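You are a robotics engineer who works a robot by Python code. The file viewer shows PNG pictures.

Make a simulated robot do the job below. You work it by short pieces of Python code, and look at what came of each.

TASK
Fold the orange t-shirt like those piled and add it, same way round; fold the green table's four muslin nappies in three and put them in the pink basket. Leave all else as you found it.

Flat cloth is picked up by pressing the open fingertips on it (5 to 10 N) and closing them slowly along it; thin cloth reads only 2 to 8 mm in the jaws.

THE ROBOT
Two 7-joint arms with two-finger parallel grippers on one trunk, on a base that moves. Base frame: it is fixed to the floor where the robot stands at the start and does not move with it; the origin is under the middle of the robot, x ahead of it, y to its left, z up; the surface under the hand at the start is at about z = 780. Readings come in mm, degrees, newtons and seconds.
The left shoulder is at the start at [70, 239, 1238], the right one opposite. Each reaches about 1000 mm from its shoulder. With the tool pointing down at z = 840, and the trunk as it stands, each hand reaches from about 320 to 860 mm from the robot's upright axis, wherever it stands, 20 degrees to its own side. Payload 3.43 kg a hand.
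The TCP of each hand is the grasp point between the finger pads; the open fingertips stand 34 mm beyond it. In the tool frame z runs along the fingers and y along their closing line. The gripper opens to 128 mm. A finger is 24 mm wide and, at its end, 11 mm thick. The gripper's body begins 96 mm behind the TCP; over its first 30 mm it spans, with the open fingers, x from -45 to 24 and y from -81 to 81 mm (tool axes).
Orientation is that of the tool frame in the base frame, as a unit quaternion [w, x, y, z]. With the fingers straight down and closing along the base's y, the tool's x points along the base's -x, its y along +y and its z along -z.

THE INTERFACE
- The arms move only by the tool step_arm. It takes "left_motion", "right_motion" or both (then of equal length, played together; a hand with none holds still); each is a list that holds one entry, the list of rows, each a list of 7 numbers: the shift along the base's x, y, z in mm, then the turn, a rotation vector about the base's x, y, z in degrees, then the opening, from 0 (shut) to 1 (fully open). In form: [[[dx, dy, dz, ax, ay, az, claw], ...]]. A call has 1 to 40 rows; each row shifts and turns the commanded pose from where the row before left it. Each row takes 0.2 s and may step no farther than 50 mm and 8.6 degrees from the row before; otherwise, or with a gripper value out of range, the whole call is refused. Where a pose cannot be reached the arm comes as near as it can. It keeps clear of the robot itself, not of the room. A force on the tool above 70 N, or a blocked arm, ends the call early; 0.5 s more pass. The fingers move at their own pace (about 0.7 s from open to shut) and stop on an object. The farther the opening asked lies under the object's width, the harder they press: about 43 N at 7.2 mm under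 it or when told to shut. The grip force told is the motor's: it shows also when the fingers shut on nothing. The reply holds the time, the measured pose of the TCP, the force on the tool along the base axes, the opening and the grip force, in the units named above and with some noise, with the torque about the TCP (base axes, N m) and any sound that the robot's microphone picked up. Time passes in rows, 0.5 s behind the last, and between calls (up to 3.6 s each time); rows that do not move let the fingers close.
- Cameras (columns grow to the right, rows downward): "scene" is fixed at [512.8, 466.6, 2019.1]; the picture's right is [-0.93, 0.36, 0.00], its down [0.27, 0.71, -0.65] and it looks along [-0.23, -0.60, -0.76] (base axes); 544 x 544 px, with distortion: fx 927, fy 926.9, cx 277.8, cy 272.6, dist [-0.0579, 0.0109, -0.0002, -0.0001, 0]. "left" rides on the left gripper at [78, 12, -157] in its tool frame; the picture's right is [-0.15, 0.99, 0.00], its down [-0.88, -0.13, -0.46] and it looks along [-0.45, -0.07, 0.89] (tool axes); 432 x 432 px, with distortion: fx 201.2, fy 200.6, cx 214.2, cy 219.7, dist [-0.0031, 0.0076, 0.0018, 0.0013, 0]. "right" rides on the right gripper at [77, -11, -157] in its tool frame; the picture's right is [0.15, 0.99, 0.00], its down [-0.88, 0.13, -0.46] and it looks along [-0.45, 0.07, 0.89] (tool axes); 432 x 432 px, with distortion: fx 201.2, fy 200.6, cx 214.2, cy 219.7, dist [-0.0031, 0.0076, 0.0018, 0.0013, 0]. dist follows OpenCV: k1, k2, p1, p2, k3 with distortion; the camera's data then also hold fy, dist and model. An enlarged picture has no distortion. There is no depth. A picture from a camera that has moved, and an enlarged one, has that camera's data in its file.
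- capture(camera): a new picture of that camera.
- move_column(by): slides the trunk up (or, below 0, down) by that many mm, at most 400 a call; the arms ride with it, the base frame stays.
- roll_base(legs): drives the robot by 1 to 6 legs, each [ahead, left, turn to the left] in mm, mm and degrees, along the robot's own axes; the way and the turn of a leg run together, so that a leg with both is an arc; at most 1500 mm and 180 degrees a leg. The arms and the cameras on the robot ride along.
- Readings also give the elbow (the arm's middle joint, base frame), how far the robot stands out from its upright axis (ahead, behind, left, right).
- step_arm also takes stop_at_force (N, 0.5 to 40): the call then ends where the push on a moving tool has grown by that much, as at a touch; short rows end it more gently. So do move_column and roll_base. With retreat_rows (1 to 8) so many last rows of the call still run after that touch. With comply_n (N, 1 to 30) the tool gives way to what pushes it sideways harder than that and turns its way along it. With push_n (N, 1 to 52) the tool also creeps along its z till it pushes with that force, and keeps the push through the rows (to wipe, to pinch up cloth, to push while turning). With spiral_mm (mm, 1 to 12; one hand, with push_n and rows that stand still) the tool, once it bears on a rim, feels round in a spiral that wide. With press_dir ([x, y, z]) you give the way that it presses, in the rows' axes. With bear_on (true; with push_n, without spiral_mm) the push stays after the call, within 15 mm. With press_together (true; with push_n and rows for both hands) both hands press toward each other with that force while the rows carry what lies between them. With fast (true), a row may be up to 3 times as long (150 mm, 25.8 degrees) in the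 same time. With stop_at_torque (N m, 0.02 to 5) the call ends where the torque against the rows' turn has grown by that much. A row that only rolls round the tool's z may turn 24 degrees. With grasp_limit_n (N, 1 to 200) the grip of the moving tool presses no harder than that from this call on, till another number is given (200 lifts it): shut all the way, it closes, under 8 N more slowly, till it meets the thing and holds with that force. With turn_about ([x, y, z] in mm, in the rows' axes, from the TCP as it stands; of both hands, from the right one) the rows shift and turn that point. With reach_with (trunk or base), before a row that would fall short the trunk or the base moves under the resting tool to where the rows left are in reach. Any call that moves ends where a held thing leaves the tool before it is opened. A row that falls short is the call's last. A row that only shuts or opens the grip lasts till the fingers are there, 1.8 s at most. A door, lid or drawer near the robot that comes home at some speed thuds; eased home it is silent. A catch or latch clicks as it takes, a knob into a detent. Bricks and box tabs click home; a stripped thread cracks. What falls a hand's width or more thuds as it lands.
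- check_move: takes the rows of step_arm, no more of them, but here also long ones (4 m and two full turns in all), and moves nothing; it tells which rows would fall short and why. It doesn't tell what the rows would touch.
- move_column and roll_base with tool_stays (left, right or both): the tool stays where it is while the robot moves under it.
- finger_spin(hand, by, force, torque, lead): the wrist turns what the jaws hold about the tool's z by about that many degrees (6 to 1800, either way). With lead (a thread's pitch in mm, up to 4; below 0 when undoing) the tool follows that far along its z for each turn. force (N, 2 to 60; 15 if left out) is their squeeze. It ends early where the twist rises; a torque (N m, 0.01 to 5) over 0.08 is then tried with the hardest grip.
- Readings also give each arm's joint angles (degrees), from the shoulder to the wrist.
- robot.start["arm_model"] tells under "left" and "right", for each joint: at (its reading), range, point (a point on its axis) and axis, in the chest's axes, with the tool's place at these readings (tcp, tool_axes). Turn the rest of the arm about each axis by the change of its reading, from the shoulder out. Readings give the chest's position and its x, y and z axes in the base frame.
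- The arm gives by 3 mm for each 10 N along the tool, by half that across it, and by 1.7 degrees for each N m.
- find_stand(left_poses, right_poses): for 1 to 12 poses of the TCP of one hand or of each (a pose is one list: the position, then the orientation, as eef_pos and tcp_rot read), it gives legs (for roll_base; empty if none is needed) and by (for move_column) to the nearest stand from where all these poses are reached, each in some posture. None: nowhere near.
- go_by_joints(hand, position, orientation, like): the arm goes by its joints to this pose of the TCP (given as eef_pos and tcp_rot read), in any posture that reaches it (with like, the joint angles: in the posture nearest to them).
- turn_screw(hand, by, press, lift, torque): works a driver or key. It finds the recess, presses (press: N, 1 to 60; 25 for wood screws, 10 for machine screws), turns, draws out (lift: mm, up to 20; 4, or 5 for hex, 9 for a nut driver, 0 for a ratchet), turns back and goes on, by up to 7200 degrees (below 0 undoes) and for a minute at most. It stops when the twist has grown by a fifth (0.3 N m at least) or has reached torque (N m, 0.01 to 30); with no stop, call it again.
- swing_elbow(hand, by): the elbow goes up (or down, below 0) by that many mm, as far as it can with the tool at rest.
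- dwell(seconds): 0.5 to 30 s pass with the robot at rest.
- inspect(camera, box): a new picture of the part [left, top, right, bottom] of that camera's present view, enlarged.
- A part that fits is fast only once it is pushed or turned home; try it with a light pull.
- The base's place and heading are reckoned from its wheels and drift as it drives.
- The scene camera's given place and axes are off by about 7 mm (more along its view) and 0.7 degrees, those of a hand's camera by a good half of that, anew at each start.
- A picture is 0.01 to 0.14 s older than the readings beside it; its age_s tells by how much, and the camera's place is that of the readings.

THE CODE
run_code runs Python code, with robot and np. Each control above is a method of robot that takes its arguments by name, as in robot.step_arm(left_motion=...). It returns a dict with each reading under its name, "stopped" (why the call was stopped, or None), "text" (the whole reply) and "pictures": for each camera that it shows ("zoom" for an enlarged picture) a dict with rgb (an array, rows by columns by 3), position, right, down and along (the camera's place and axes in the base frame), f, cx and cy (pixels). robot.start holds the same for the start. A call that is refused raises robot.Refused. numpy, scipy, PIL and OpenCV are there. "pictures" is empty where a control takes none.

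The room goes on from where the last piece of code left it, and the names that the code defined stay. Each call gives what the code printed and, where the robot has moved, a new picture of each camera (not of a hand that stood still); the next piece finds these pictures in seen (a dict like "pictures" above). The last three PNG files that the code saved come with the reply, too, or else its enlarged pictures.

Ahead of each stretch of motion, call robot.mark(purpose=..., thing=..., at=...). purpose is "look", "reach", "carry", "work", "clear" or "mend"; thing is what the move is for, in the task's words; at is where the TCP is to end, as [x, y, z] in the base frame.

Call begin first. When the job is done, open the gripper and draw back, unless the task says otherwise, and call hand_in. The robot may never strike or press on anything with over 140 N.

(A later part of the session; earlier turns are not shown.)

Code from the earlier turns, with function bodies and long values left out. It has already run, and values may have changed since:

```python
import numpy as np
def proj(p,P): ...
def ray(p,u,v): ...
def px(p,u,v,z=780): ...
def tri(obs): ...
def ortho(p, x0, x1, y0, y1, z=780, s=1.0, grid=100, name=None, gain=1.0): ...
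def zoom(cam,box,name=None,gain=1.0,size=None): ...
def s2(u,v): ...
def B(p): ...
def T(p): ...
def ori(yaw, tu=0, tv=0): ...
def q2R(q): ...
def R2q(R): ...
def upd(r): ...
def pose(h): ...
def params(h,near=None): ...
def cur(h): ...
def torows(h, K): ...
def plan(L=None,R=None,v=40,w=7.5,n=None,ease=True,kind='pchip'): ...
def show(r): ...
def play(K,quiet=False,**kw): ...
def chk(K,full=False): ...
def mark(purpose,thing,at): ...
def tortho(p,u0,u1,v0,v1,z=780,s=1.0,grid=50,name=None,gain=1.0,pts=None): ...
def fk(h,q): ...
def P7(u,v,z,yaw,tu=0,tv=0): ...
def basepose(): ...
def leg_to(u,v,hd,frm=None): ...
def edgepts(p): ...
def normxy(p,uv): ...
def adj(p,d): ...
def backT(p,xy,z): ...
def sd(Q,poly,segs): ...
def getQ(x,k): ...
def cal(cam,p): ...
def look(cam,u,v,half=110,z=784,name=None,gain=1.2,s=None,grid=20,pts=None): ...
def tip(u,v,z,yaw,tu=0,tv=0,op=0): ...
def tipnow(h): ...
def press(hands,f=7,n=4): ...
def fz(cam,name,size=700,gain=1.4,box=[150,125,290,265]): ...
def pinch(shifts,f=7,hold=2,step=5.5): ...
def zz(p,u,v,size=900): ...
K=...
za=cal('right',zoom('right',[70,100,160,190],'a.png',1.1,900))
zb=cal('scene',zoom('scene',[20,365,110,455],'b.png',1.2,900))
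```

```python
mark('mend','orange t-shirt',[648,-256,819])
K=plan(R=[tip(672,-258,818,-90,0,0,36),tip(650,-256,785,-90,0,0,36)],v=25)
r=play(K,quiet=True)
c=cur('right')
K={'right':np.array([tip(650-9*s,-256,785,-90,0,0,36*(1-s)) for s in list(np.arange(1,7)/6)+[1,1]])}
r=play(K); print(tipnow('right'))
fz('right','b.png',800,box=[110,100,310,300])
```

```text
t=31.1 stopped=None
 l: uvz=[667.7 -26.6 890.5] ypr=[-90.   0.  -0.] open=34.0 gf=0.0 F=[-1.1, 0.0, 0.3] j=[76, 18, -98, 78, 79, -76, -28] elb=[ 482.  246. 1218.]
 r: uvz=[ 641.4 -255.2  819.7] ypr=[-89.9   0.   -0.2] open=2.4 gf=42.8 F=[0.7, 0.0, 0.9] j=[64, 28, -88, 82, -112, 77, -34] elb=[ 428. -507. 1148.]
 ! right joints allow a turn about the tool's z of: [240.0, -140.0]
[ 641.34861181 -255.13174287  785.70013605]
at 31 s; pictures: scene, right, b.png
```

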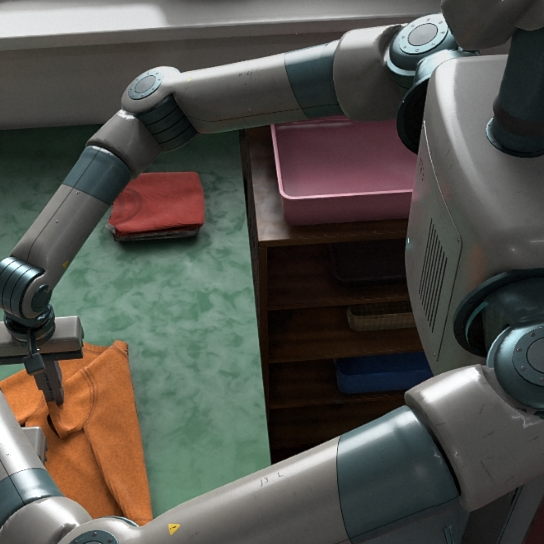

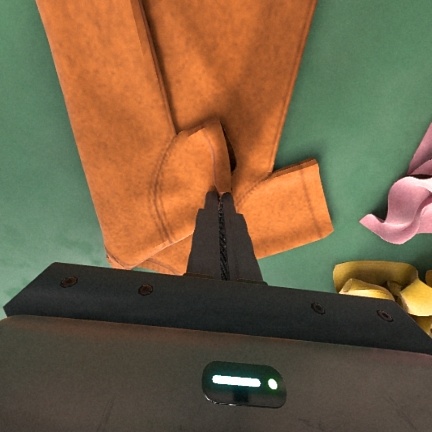

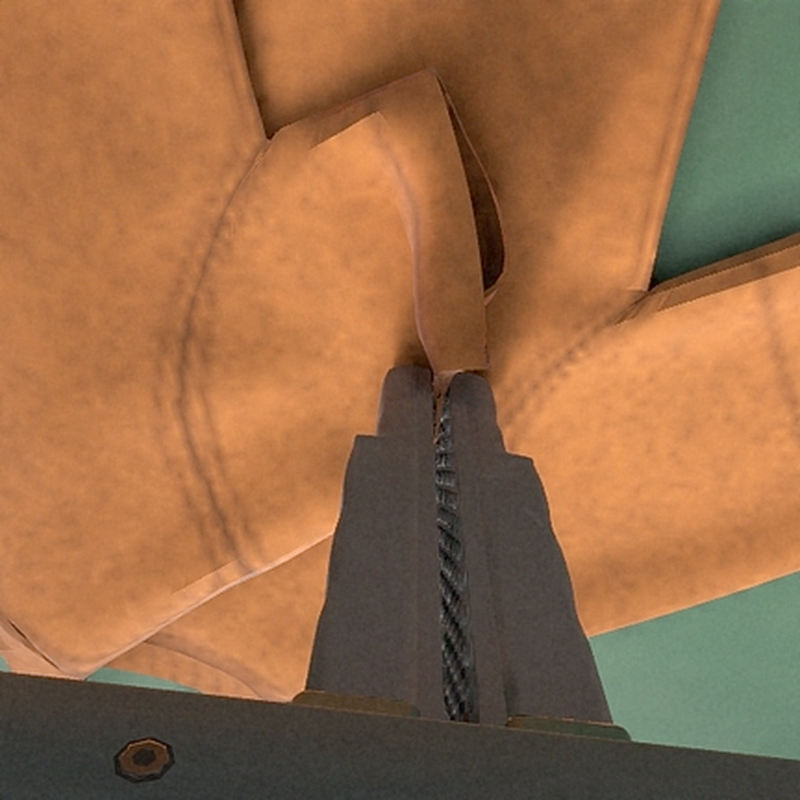

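```python
mark('mend','orange t-shirt',[450,-288,895])
K=plan(R=[tip(615,-262,830,-90),tip(540,-278,866,-90),tip(450,-288,862,-90)],v=26)
r=play(K); print(tipnow('right'))
zoom('scene',[20,310,220,510],'a.png',1.1,900)
look('right',520,-220,170,z=786,name='b.png');
```

```text
t=33.9 stopped=None
 l: uvz=[667.7 -26.8 890.4] ypr=[-90.    0.   -0.2] open=34.0 gf=0.1 F=[-1.0, -0.2, 0.4] j=[76, 18, -98, 78, 79, -76, -28] elb=[ 482.  246. 1218.]
 r: uvz=[ 449.4 -288.4  895.9] ypr=[-89.9  -0.1  -0.1] open=2.4 gf=43.3 F=[0.5, 0.1, 0.4] j=[62, 45, -88, 126, -117, 87, -9] elb=[ 362. -614. 1168.]
 ! right joints allow a turn about the tool's z of: [200.0, -170.0]
[ 449.44418589 -288.31518686  861.90006802]
at 34 s; pictures: scene, right, a.png, b.png
```

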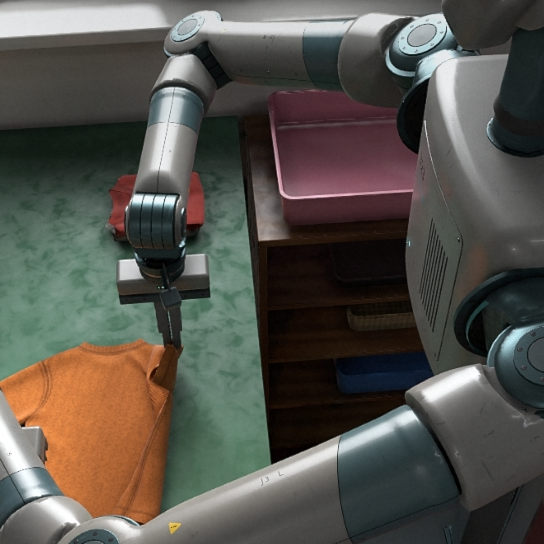

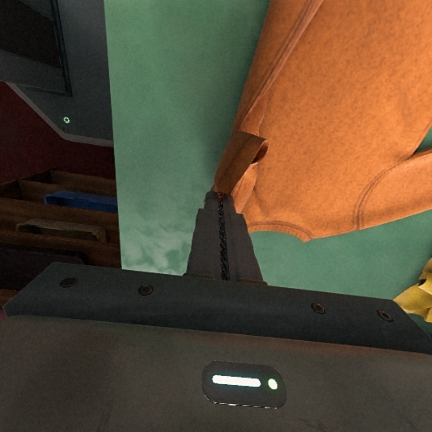

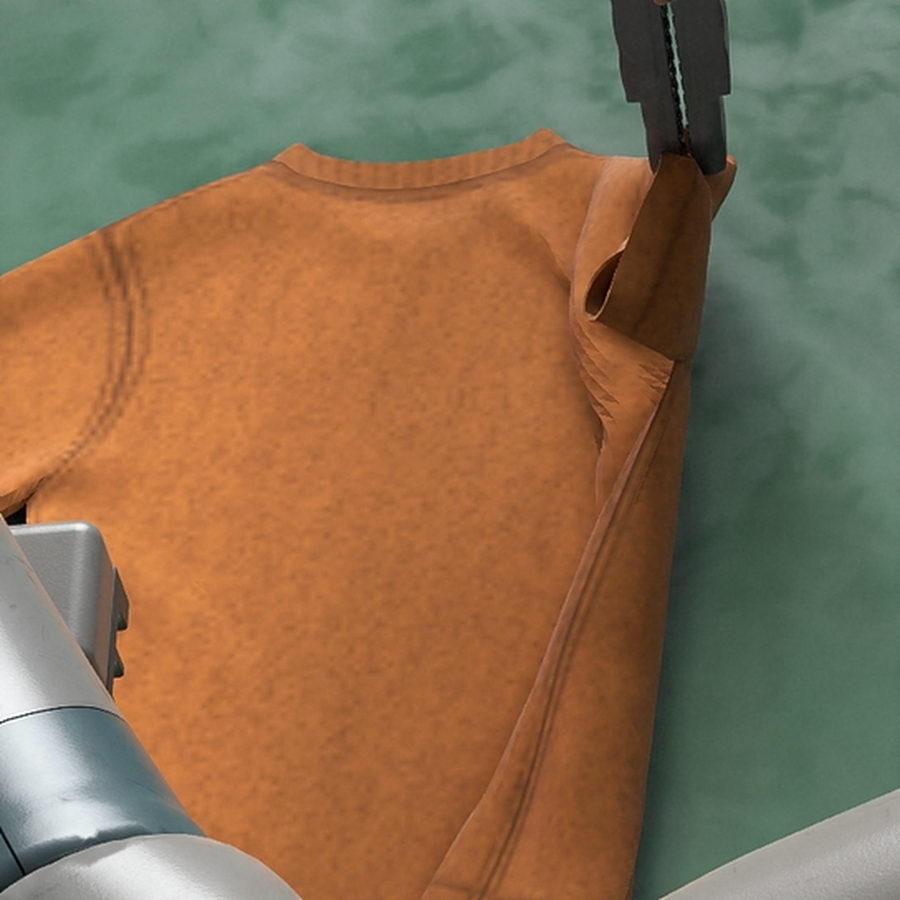

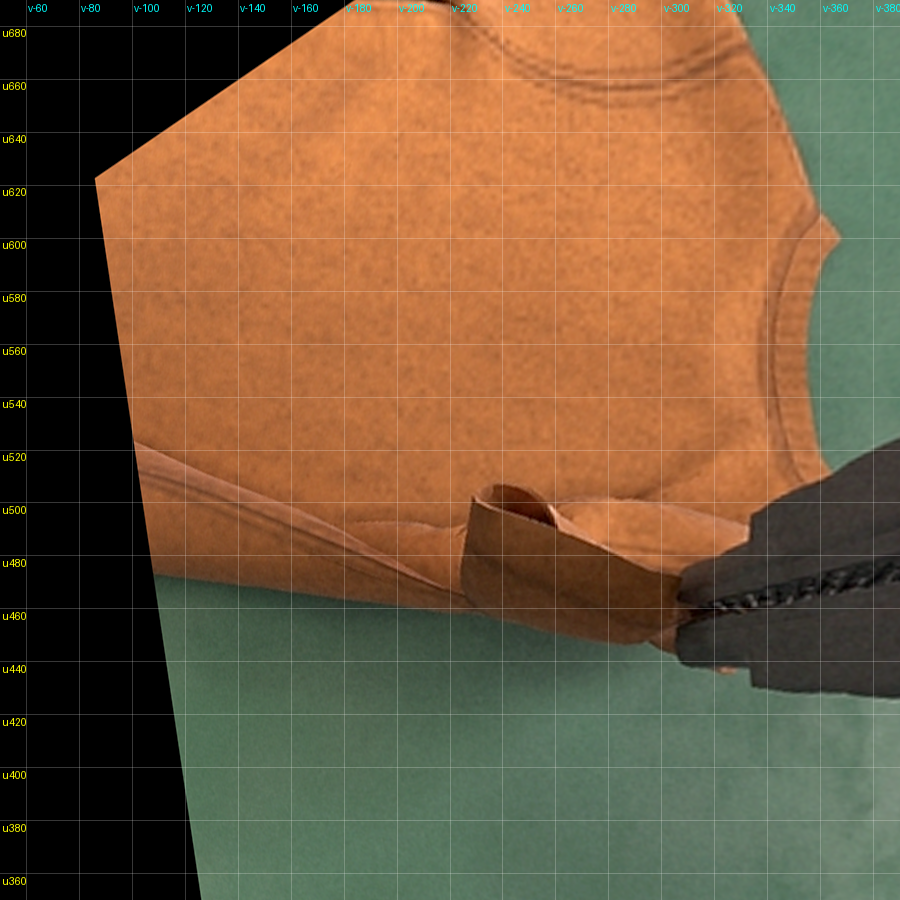

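```python
mark('work','orange t-shirt',[575,-287,828])
K=plan(R=[tip(505,-288,858,-90,10),tip(548,-287,828,-90,22),tip(562,-287,798,-90,30)],v=22)
r=play(K); print(tipnow('right'))
look('scene',560,-190,210,z=789,name='c.png',grid=50,gain=1.1)
zoom('scene',[20,310,220,510],'a.png',1.1,900);
```

```text
t=36.4 stopped=None
 l: uvz=[667.5 -26.6 890.6] ypr=[-90.   -0.2  -0. ] open=34.0 gf=0.1 F=[-1.1, -0.4, 0.5] j=[77, 18, -98, 78, 79, -76, -28] elb=[ 482.  246. 1218.]
 r: uvz=[ 578.8 -287.   826.6] ypr=[-89.9  29.7   0. ] open=2.4 gf=43.5 F=[-0.8, 2.7, -0.8] j=[64, 24, -88, 66, -89, 95, -49] elb=[ 438. -482. 1145.]
 ! right joints allow a turn about the tool's z of: [220.0, -120.0]
[ 561.96076241 -287.04651907  797.06704102]
at 36 s; pictures: scene, right, c.png, a.png
```

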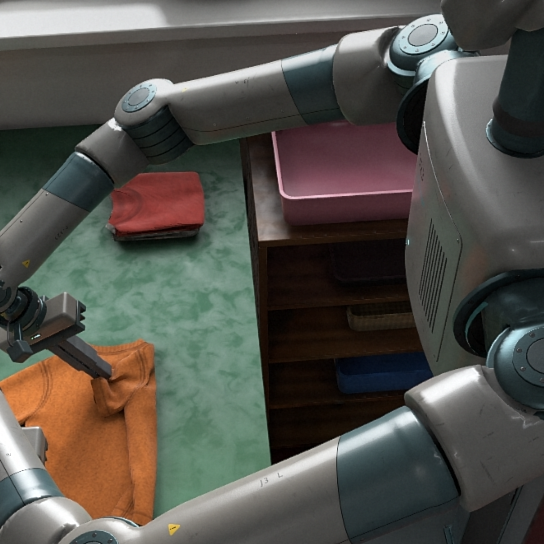

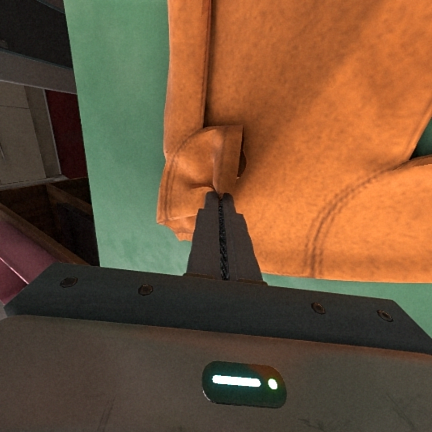

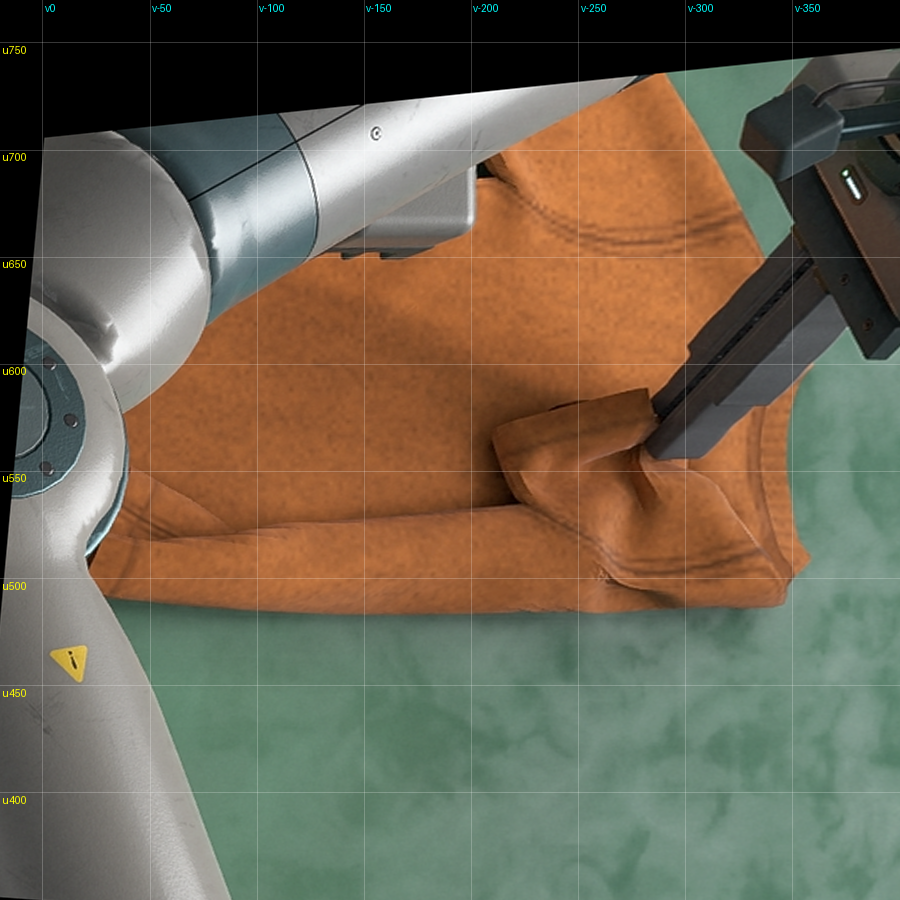

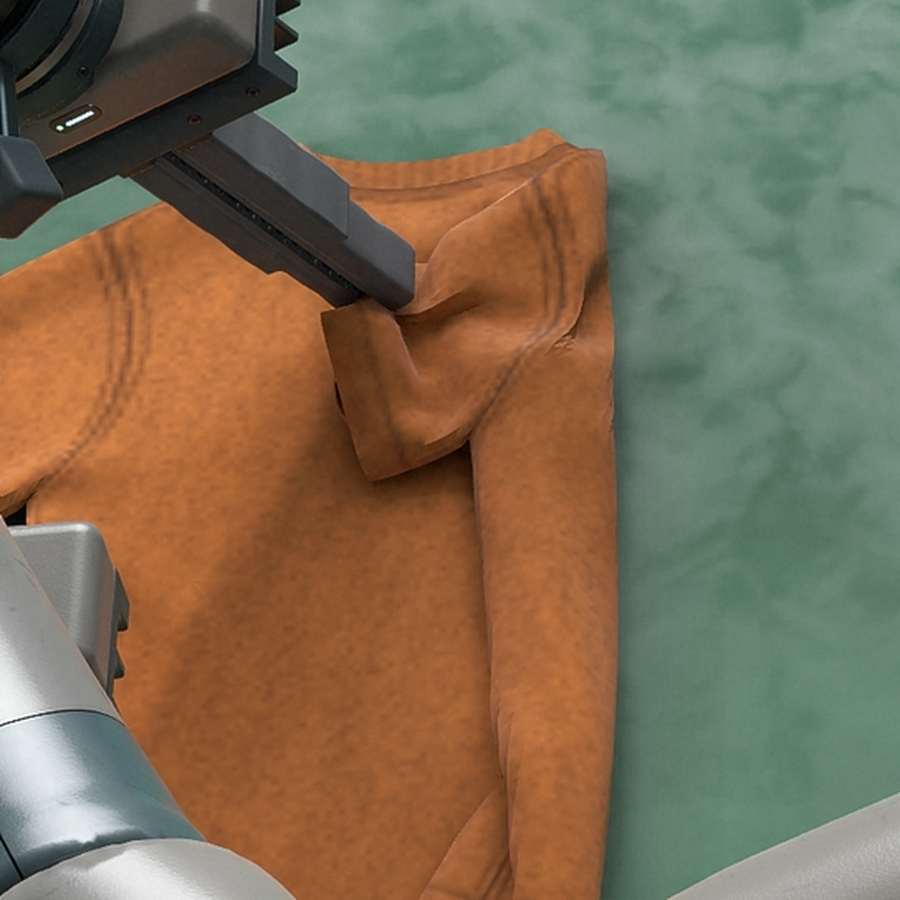

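```python
mark('clear','orange t-shirt',[752,-270,860])
KR=[tip(567,-287,797,-90,30),tip(568,-287,798,-90,30,0,16),tip(568,-287,799,-90,30,0,16),tip(569,-287,801,-90,30,0,16),tip(577,-287,812,-90,30,0,16),tip(594,-286,827,-90,28,0,20),tip(622,-283,838,-90,22,0,26),tip(656,-279,842,-90,15,0,32),tip(692,-275,840,-90,8,0,34),tip(724,-272,835,-90,3,0,34),tip(744,-270,829,-90,0,0,34),tip(752,-270,826,-90,0,0,34)]
r=play({'right':np.array(KR)})
look('left',590,-40,140,z=786,name='a.png'); look('right',640,-230,190,z=786,name='b.png'); look('scene',560,-190,210,z=789,name='c.png',grid=50,gain=1.1)
```

```text
t=39.5 stopped=None
 l: uvz=[667.6 -26.4 890.5] ypr=[-90.   -0.2  -0. ] open=34.0 gf=0.0 F=[-1.1, -0.3, -0.2] j=[77, 18, -98, 78, 79, -76, -28] elb=[ 482.  246. 1218.]
 r: uvz=[ 753.  -270.1  859.8] ypr=[-90.    0.3   0. ] open=32.3 gf=0.0 F=[-0.4, 0.1, 0.3] j=[71, 18, -87, 54, -103, 77, -53] elb=[ 468. -439. 1184.]
 ! right joints allow a turn about the tool's z of: [230.0, -110.0]
at 40 s; pictures: scene, right, a.png, b.png, c.png
```

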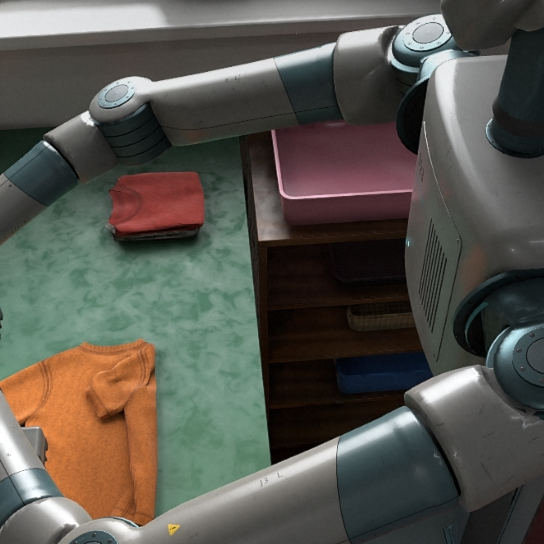

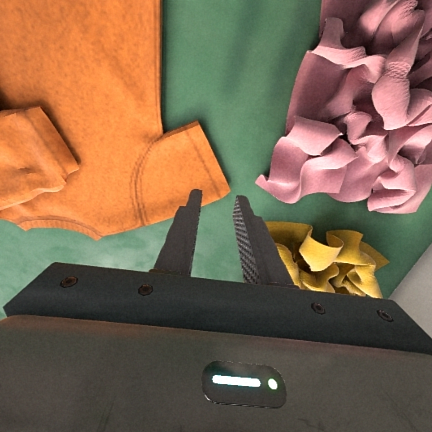

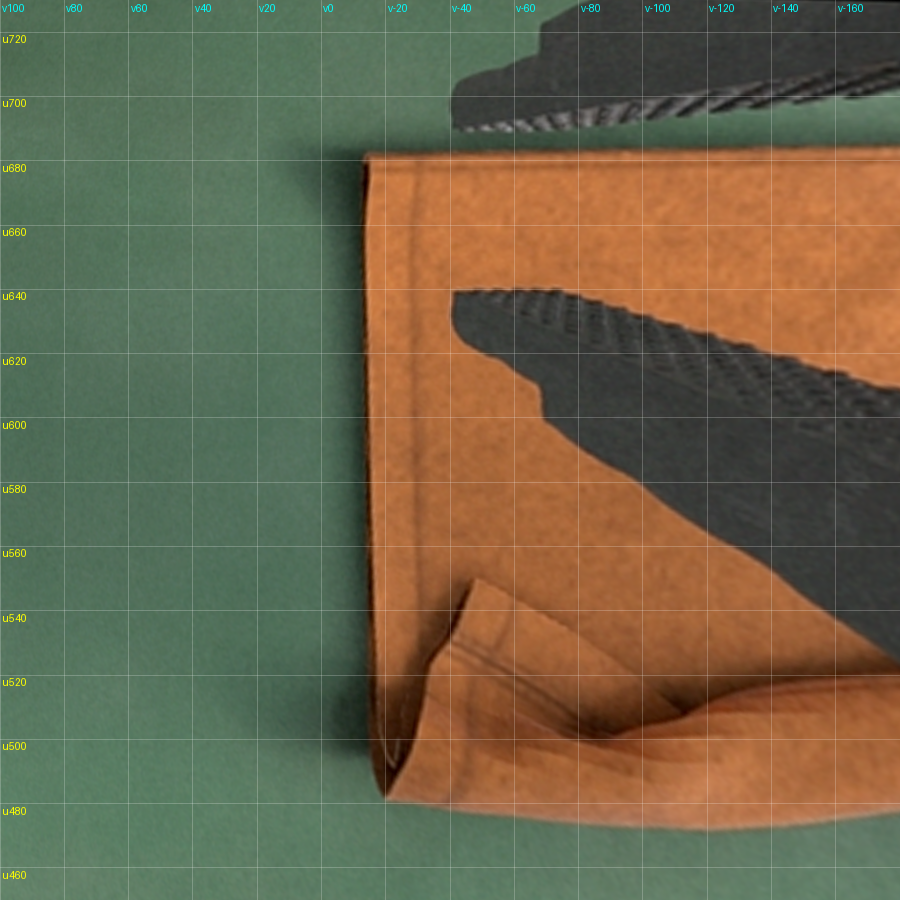

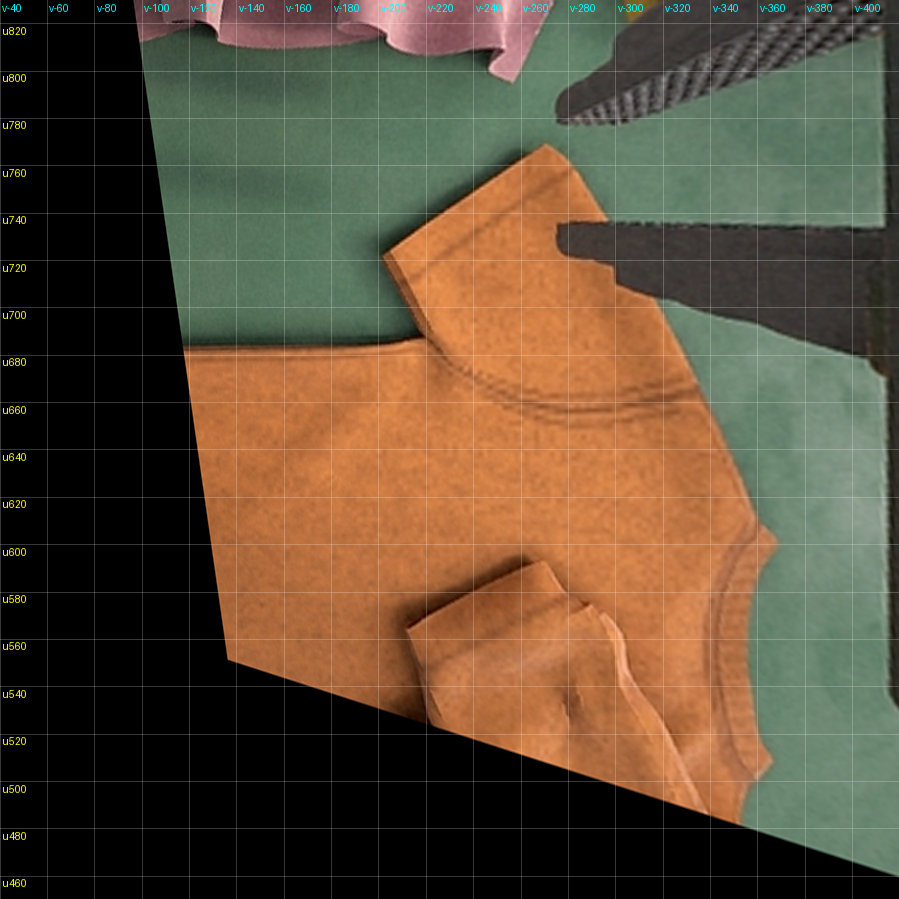

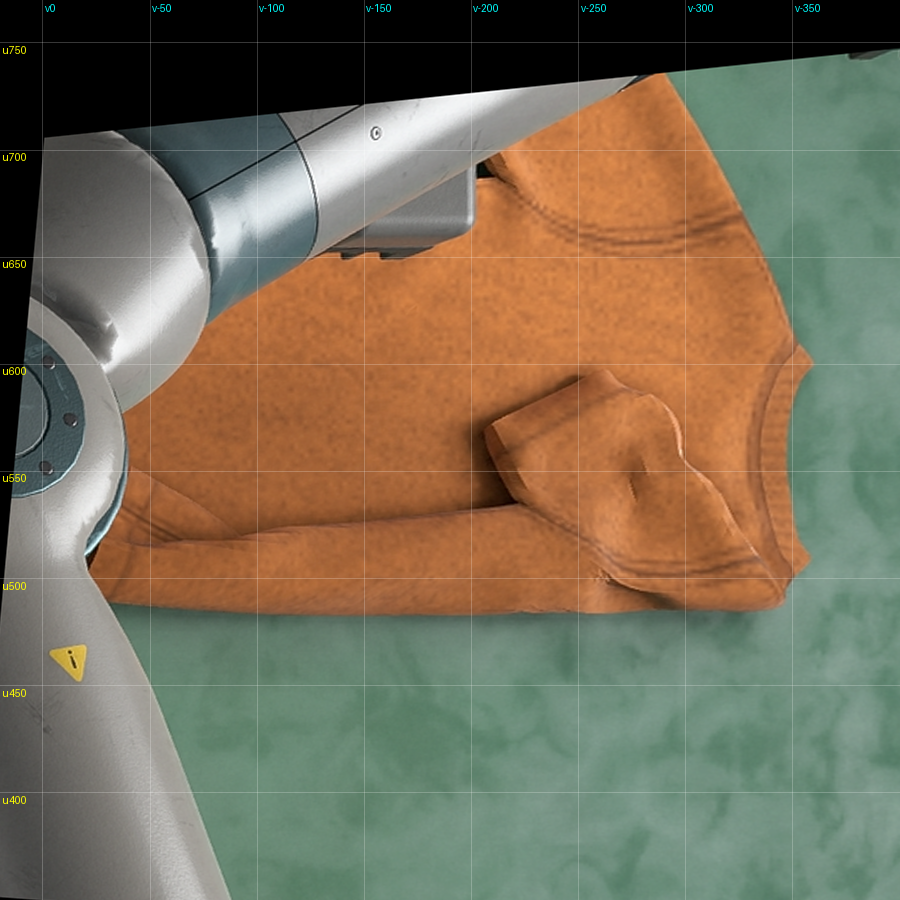

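```python
mark('reach','orange t-shirt',[756,-268,816])
r=play(plan(L=[tip(673,-28,785,-90,op=30)],R=[tip(755,-267,785,-90,op=32)],v=25),quiet=True)
r=play({h:np.array([cur(h)]*5) for h in ('left','right')},quiet=True,push_n=6)
print(tipnow('left'),tipnow('right'),r['left_force'],r['right_force'])
mark('work','orange t-shirt',[740,-267,816])
r=pinch({'left':(-15,0),'right':(-16,0)},f=6); print(tipnow('left'),tipnow('right'))
fz('left','a.png'); fz('right','b.png')
```

```text
[672.33247346 -28.13281244 782.3       ] [ 754.63017759 -266.78799112  781.90013583] [-0.7, 0.6, 5.3] [0.3, -0.8, 5.3]
t=43.8 stopped=None
 l: uvz=[660.  -28.3 816.6] ypr=[-90.1  -0.4   0. ] open=2.4 gf=43.1 F=[3.6, -1.2, 6.7] j=[70, 16, -99, 72, 75, -71, -29] elb=[ 470.  232. 1172.]
 r: uvz=[ 740.6 -266.6  816. ] ypr=[-90.   -0.4   0. ] open=2.0 gf=43.1 F=[4.0, -0.5, 6.0] j=[67, 18, -88, 54, -105, 73, -53] elb=[ 460. -435. 1160.]
 ! left joints allow a turn about the tool's z of: [140.0, -210.0]
 ! right joints allow a turn about the tool's z of: [230.0, -120.0]
[660.25499533 -28.26603419 782.60088397] [ 740.81021316 -266.58184942  782.0008829 ]
at 44 s; pictures: scene, right, left, a.png, b.png
```

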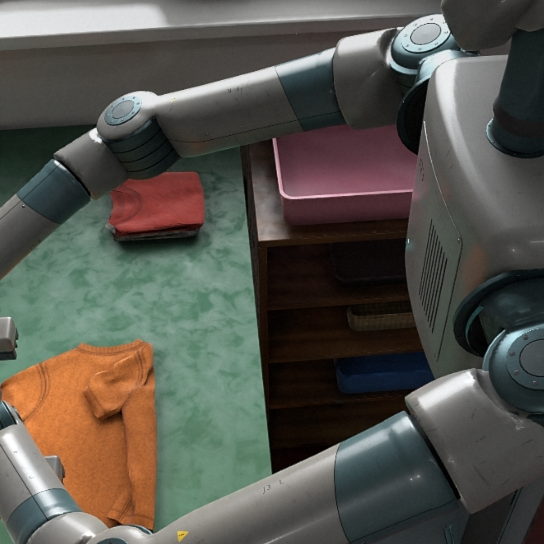

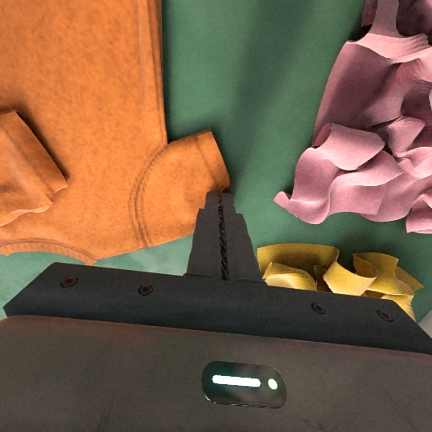

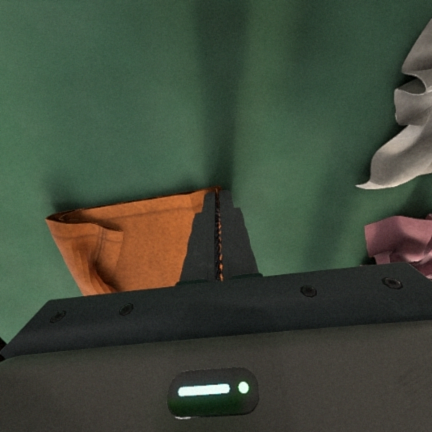

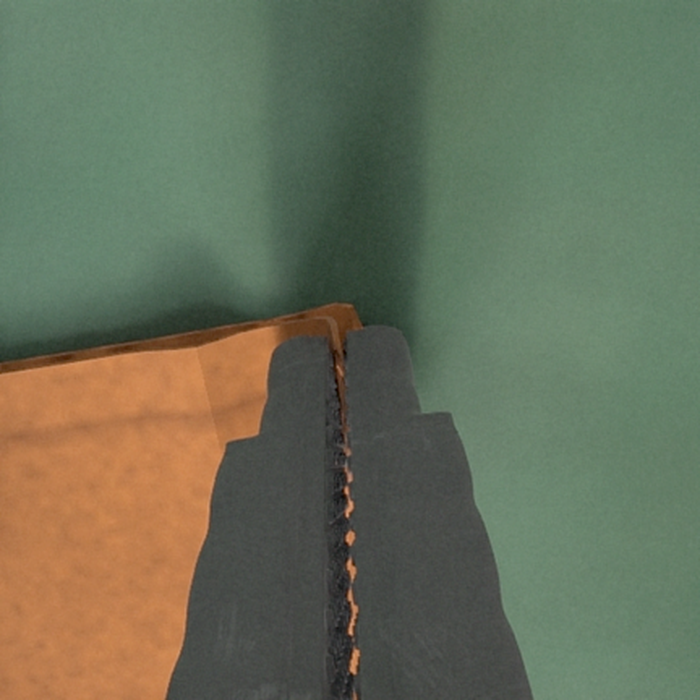

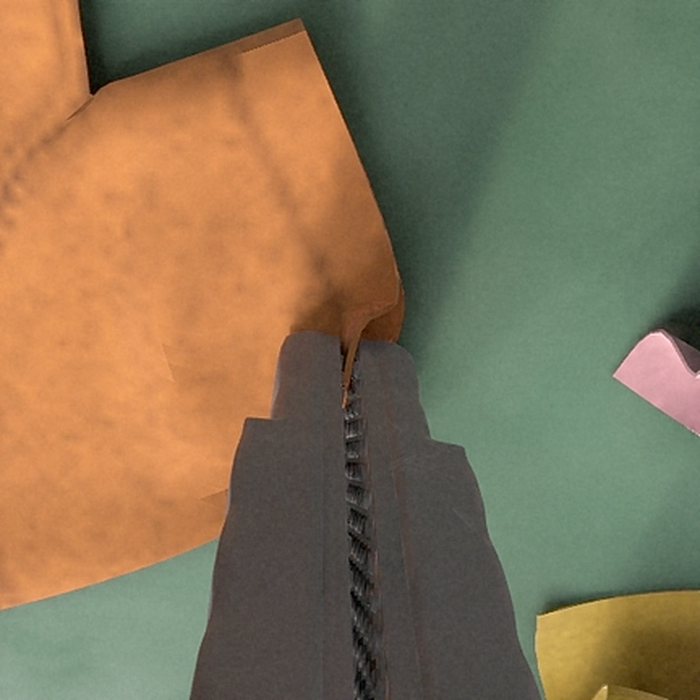

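```python
mark('work','orange t-shirt',[505,-267,835])
K=plan(L=[tip(655,-27,806,-90,-8),tip(633,-26,818,-90,-22),tip(612,-25,812,-90,-35),tip(601,-25,801,-90,-45)],
       R=[tip(715,-267,845,-90,-8),tip(636,-267,884,-90,-22),tip(562,-267,856,-90,-35),tip(530,-267,810,-90,-45)],v=24)
chk(K)
```

```text
check 15 rows: right hand would fall short: row 13, 14, 15 (row 13: joint 5 at its end (1 is at the shoulder); short by 23.0 mm and 4.0 degrees; another posture of the arm reaches the last pose; with reach_with the robot looks for a place from which the rows are in reach)
at 44 s; pictures: scene
```

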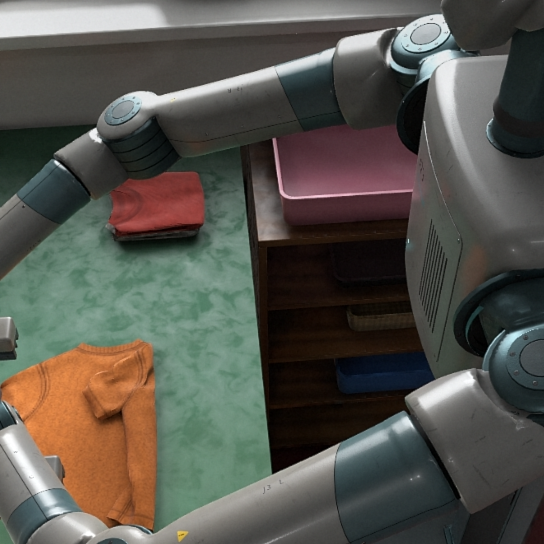

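```python
for tl in (35,28,22):
    K=plan(L=[tip(655,-27,806,-90,-8),tip(633,-26,818,-90,-22),tip(612,-25,812,-90,-35),tip(601,-25,801,-90,-45)],
       R=[tip(715,-267,845,-90,-tl*.2),tip(636,-267,884,-90,-tl*.5),tip(562,-267,856,-90,-tl*.8),tip(530,-267,808,-90,-tl)],v=24)
    r=chk(K)
    if 'every row' in r['text']: break
print(tl)
r=play(K); print(tipnow('left'),tipnow('right'))
look('left',590,-40,120,z=786,name='a.png'); look('right',590,-230,150,z=789,name='b.png'); look('scene',560,-190,210,z=789,name='c.png',grid=50,gain=1.1)
```

```text
check 15 rows: every row is in reach
35
t=49.6 stopped=None
 l: uvz=[574.5 -23.7 822.7] ypr=[-89.7 -44.7  -0. ] open=2.0 gf=43.1 F=[-0.2, -2.6, 2.8] j=[62, 24, -112, 111, 7, -83, 20] elb=[ 427.  289. 1118.]
 r: uvz=[ 508.5 -265.8  834.3] ypr=[-90.3 -34.    0.8] open=2.0 gf=43.3 F=[0.4, -2.5, 1.1] j=[87, 22, -147, 125, -164, 71, 48] elb=[ 477. -475. 1274.]
 ! left joints allow a turn about the tool's z of: [220.0, -240.0]
 ! right joints allow a turn about the tool's z of: [0.0, 0.0]
[598.42872036 -23.65525911 798.51689278] [ 527.51690975 -266.26060428  806.10353774]
at 50 s; pictures: scene, right, left, a.png, b.png, c.png
```

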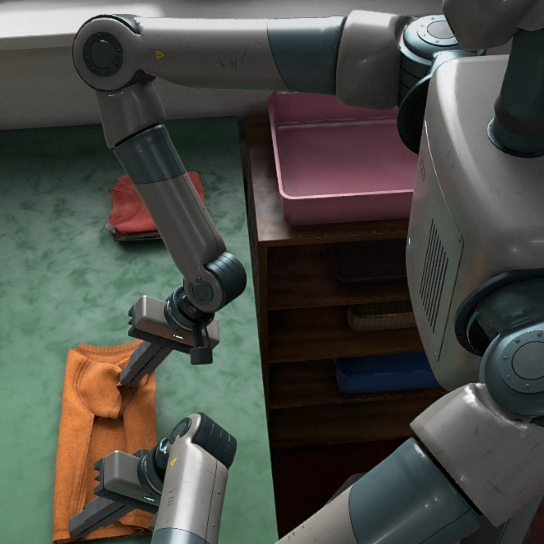

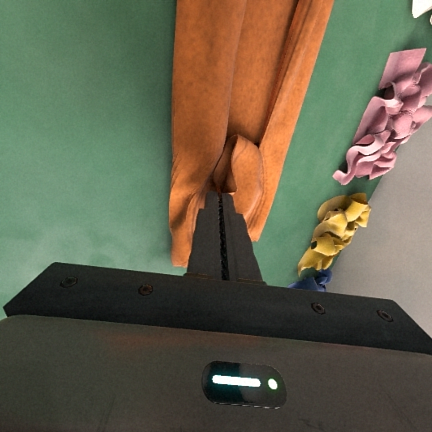

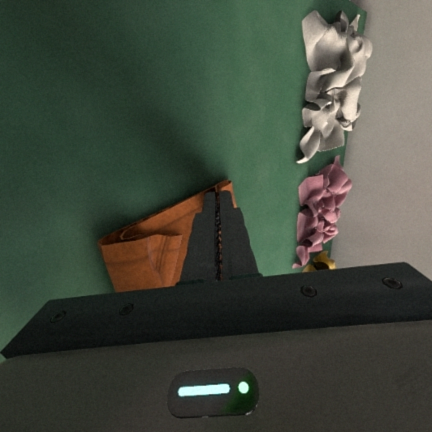

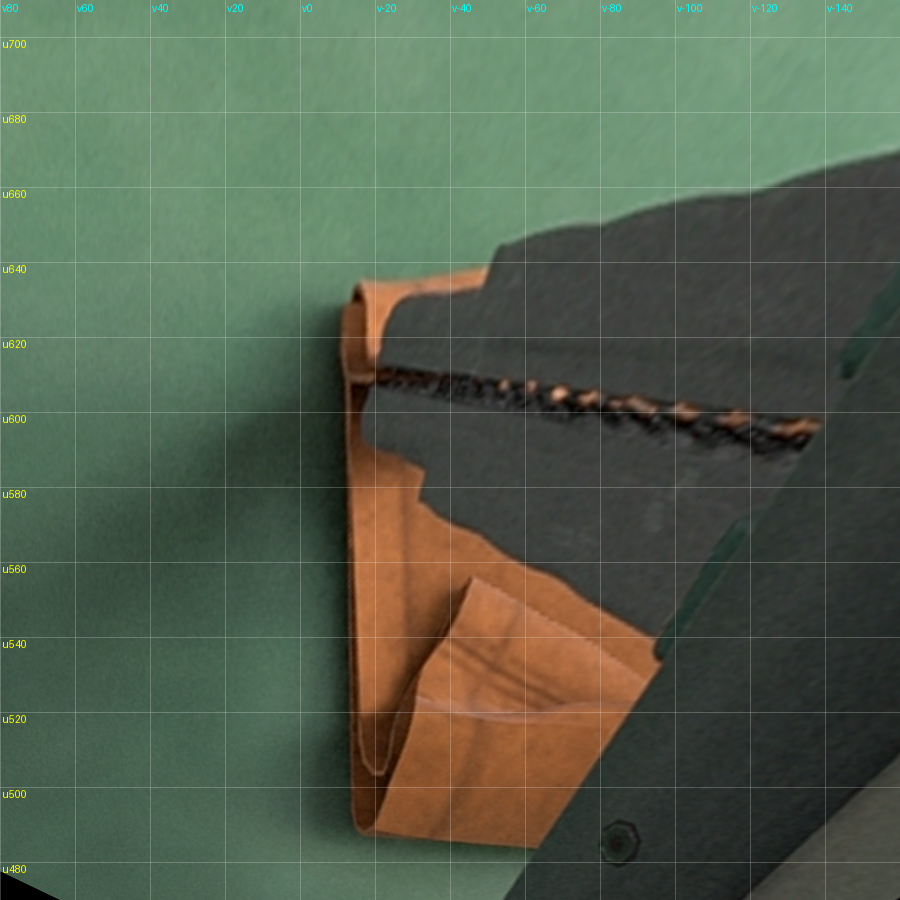

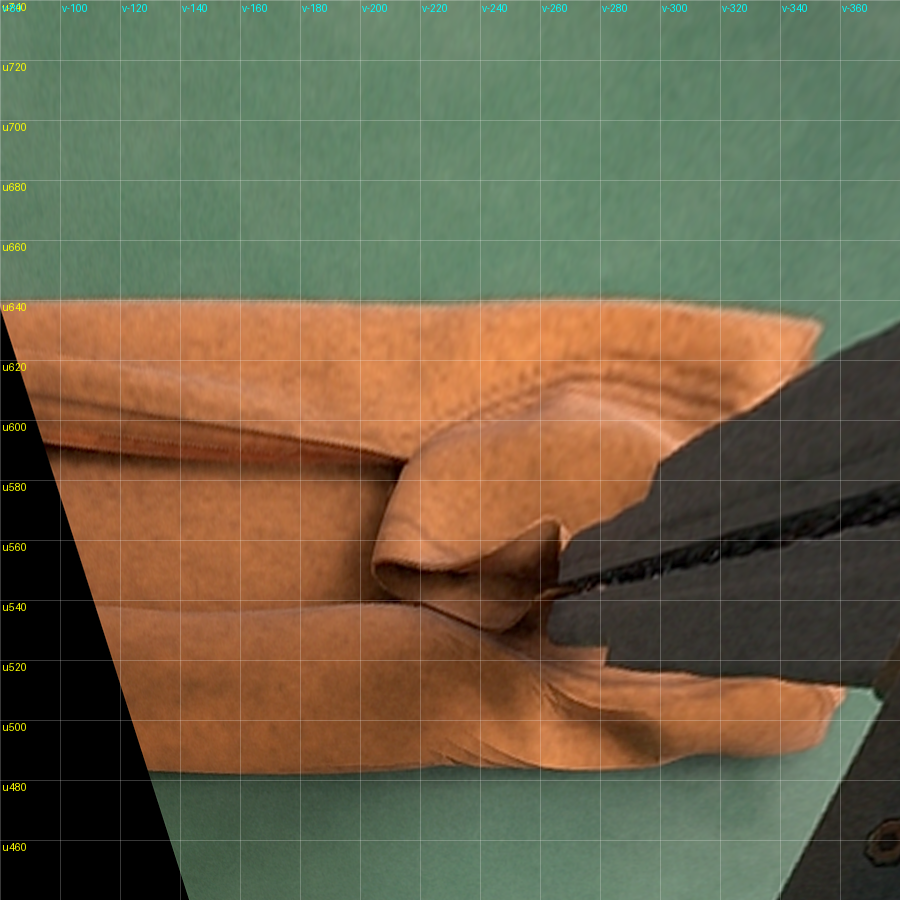

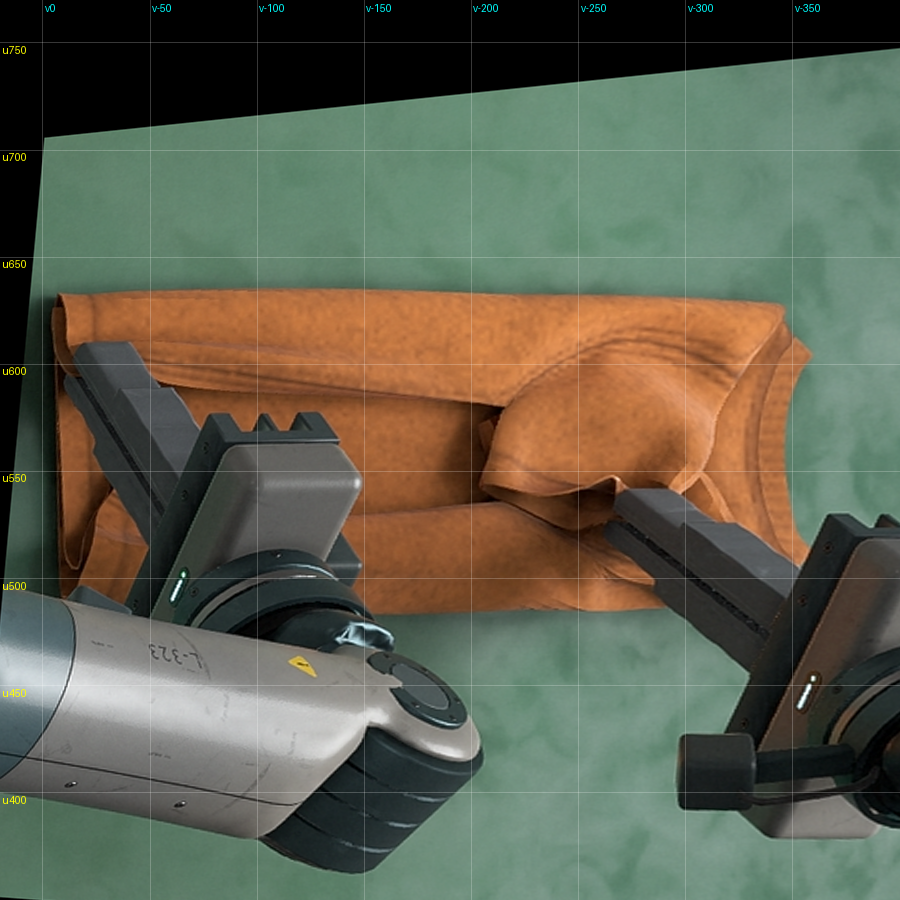

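```python
def cat(*Ks): return {h:np.vstack([K[h] for K in Ks]) for h in Ks[0]}
def plan_from(start,**kw):
    global cur
    oc=cur; op=globals()['pose']
    globals()['cur']=lambda h:np.array(start[h],float)
    globals()['pose']=lambda h:(B(start[h][:3]),ori(*start[h][3:6]))
    try: return plan(**kw)
    finally: globals()['cur']=oc; globals()['pose']=op
def last(K): return {h:K[h][-1] for h in K}
Krel={'left':np.array([tip(593,-24,799,-90,-45),tip(589,-24,799,-90,-45),tip(589,-24,801,-90,-45,0,15),tip(588,-24,802,-90,-45,0,15),tip(586,-24,804,-90,-45,0,15),tip(577,-24,814,-90,-45,0,15),tip(562,-24,830,-90,-43,0,18)]),
      'right':np.array([tip(526,-267,807,-90,-33),tip(524,-267,807,-90,-32),tip(524,-267,808,-90,-31,0,15),tip(523,-267,809,-90,-30,0,15),tip(522,-267,811,-90,-29,0,15),tip(515,-267,822,-90,-26,0,15),tip(505,-267,840,-90,-21,0,18)])}
for gap,ln in ((57,0),(60,0),(60,5),(60,8)):
    K2=plan_from(last(Krel),L=[tip(515,0,865,-50,-20,0,30),tip(560-gap,-27,850,0,-ln,0,38),tip(560-gap,-27,783,0,-ln,0,38),tip(560-gap,-180,930,0,-ln,-12,0),tip(560-gap,-325,815,0,-ln,-22,0)],
       R=[tip(560,-210,875,-130,-5,0,30),tip(560+gap,-27,850,-180,ln,0,38),tip(560+gap,-27,783,-180,ln,0,38),tip(560+gap,-180,930,-180,ln,-12,0),tip(560+gap,-325,815,-180,ln,-22,0)])
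    print(gap,ln); chk(cat(Krel,K2))
```

```text
57 0
check 39 rows: left hand would fall short: row 37, 38, 39 (row 37: joint 2 at its end (1 is at the shoulder); short by 21.0 mm and 1.0 degrees; no clear posture reaches the last pose from here; it does with the base -71.0 mm ahead and -71.0 to the left and the trunk moved by -150.0; with reach_with the robot looks for a place from which the rows are in reach)
60 0
check 39 rows: left hand would fall short: row 37, 38, 39 (row 37: joint 2 at its end (1 is at the shoulder); short by 21.0 mm and 1.0 degrees; no clear posture reaches the last pose from here; it does with the base -71.0 mm ahead and -71.0 to the left and the trunk moved by -150.0; with reach_with the robot looks for a place from which the rows are in reach)
60 5
check 39 rows: left hand would fall short: row 37, 38, 39 (row 37: the arm would meet the robot's body; short by 18.0 mm and 1.0 degrees; no clear posture reaches the last pose from here; it does with the base -71.0 mm ahead and -71.0 to the left and the trunk moved by -300.0; with reach_with the robot looks for a place from which the rows are in reach)
60 8
check 39 rows: left hand would fall short: row 37, 38, 39 (row 37: the arm would meet the robot's body; short by 15.0 mm and 1.0 degrees; no clear posture reaches the last pose from here; it does with the base -71.0 mm ahead and -71.0 to the left and the trunk moved by -300.0; with reach_with the robot looks for a place from which the rows are in reach)
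at 50 s; pictures: scene
```

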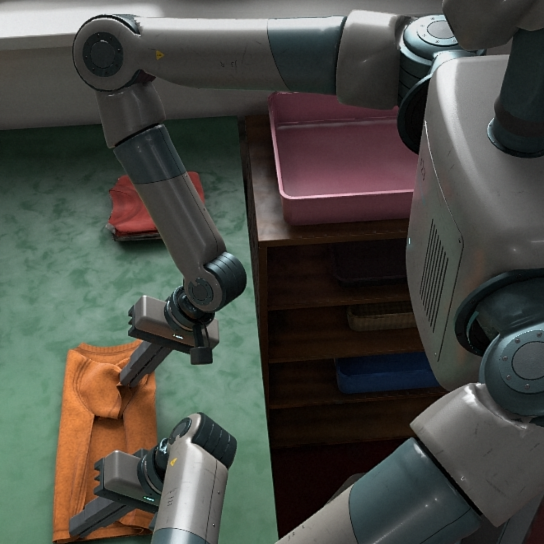

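```python
mark('clear','orange t-shirt',[520,-10,895])
K2=plan_from(last(Krel),L=[tip(520,-10,868,-60,-22,0,30)],R=[tip(520,-245,875,-105,-8,0,30)],ease=False)
r=play(cat(Krel,K2))
mark('reach','orange t-shirt',[510,-10,895])
lg=leg_to(5,-185,0); print(lg)
r=upd(robot.roll_base(legs=[lg],tool_stays='both')); show(r); print(basepose(),r['stands out'])
look('left',560,-60,130,z=786,name='a.png'); look('right',560,-230,160,z=789,name='b.png'); look('scene',560,-190,210,z=789,name='c.png',grid=50,gain=1.1)
```

```text
t=53.2 stopped=None
 l: uvz=[508.  -10.  899.2] ypr=[-60.2 -22.1  -0. ] open=30.3 gf=0.0 F=[0.0, -1.0, 2.1] j=[61, 30, -92, 124, 38, -92, 34] elb=[ 417.  328. 1132.]
 r: uvz=[ 514.9 -246.5  908.1] ypr=[-104.7   -8.8   -0.3] open=30.9 gf=0.0 F=[-0.2, -0.3, 0.5] j=[90, 33, -121, 120, -117, 64, 20] elb=[ 448. -545. 1303.]
 ! left joints allow a turn about the tool's z of: [250.0, -210.0]
 ! right joints allow a turn about the tool's z of: [190.0, -200.0]
[0.8443026510265658, -90.5199912699881, 0.40000000000000036]
t=55.8 stopped=None
 l: uvz=[507.7  -5.1 898.4] ypr=[-60.3 -22.1   0.1] open=30.3 gf=0.1 F=[-0.1, -0.6, 1.8] j=[62, 43, -93, 128, 38, -85, 29] elb=[ 370.  326. 1160.]
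 r: uvz=[ 514.7 -242.   907.6] ypr=[-104.8   -8.8   -0.6] open=30.9 gf=0.0 F=[-0.3, -1.2, 1.0] j=[88, 22, -118, 116, -115, 66, 27] elb=[ 486. -550. 1290.]
[   6.60127777 -178.70792689    0.4       ] [560.0, 300.0, 580.0, 450.0]
at 56 s; pictures: scene, right, left, a.png, b.png, c.png
```

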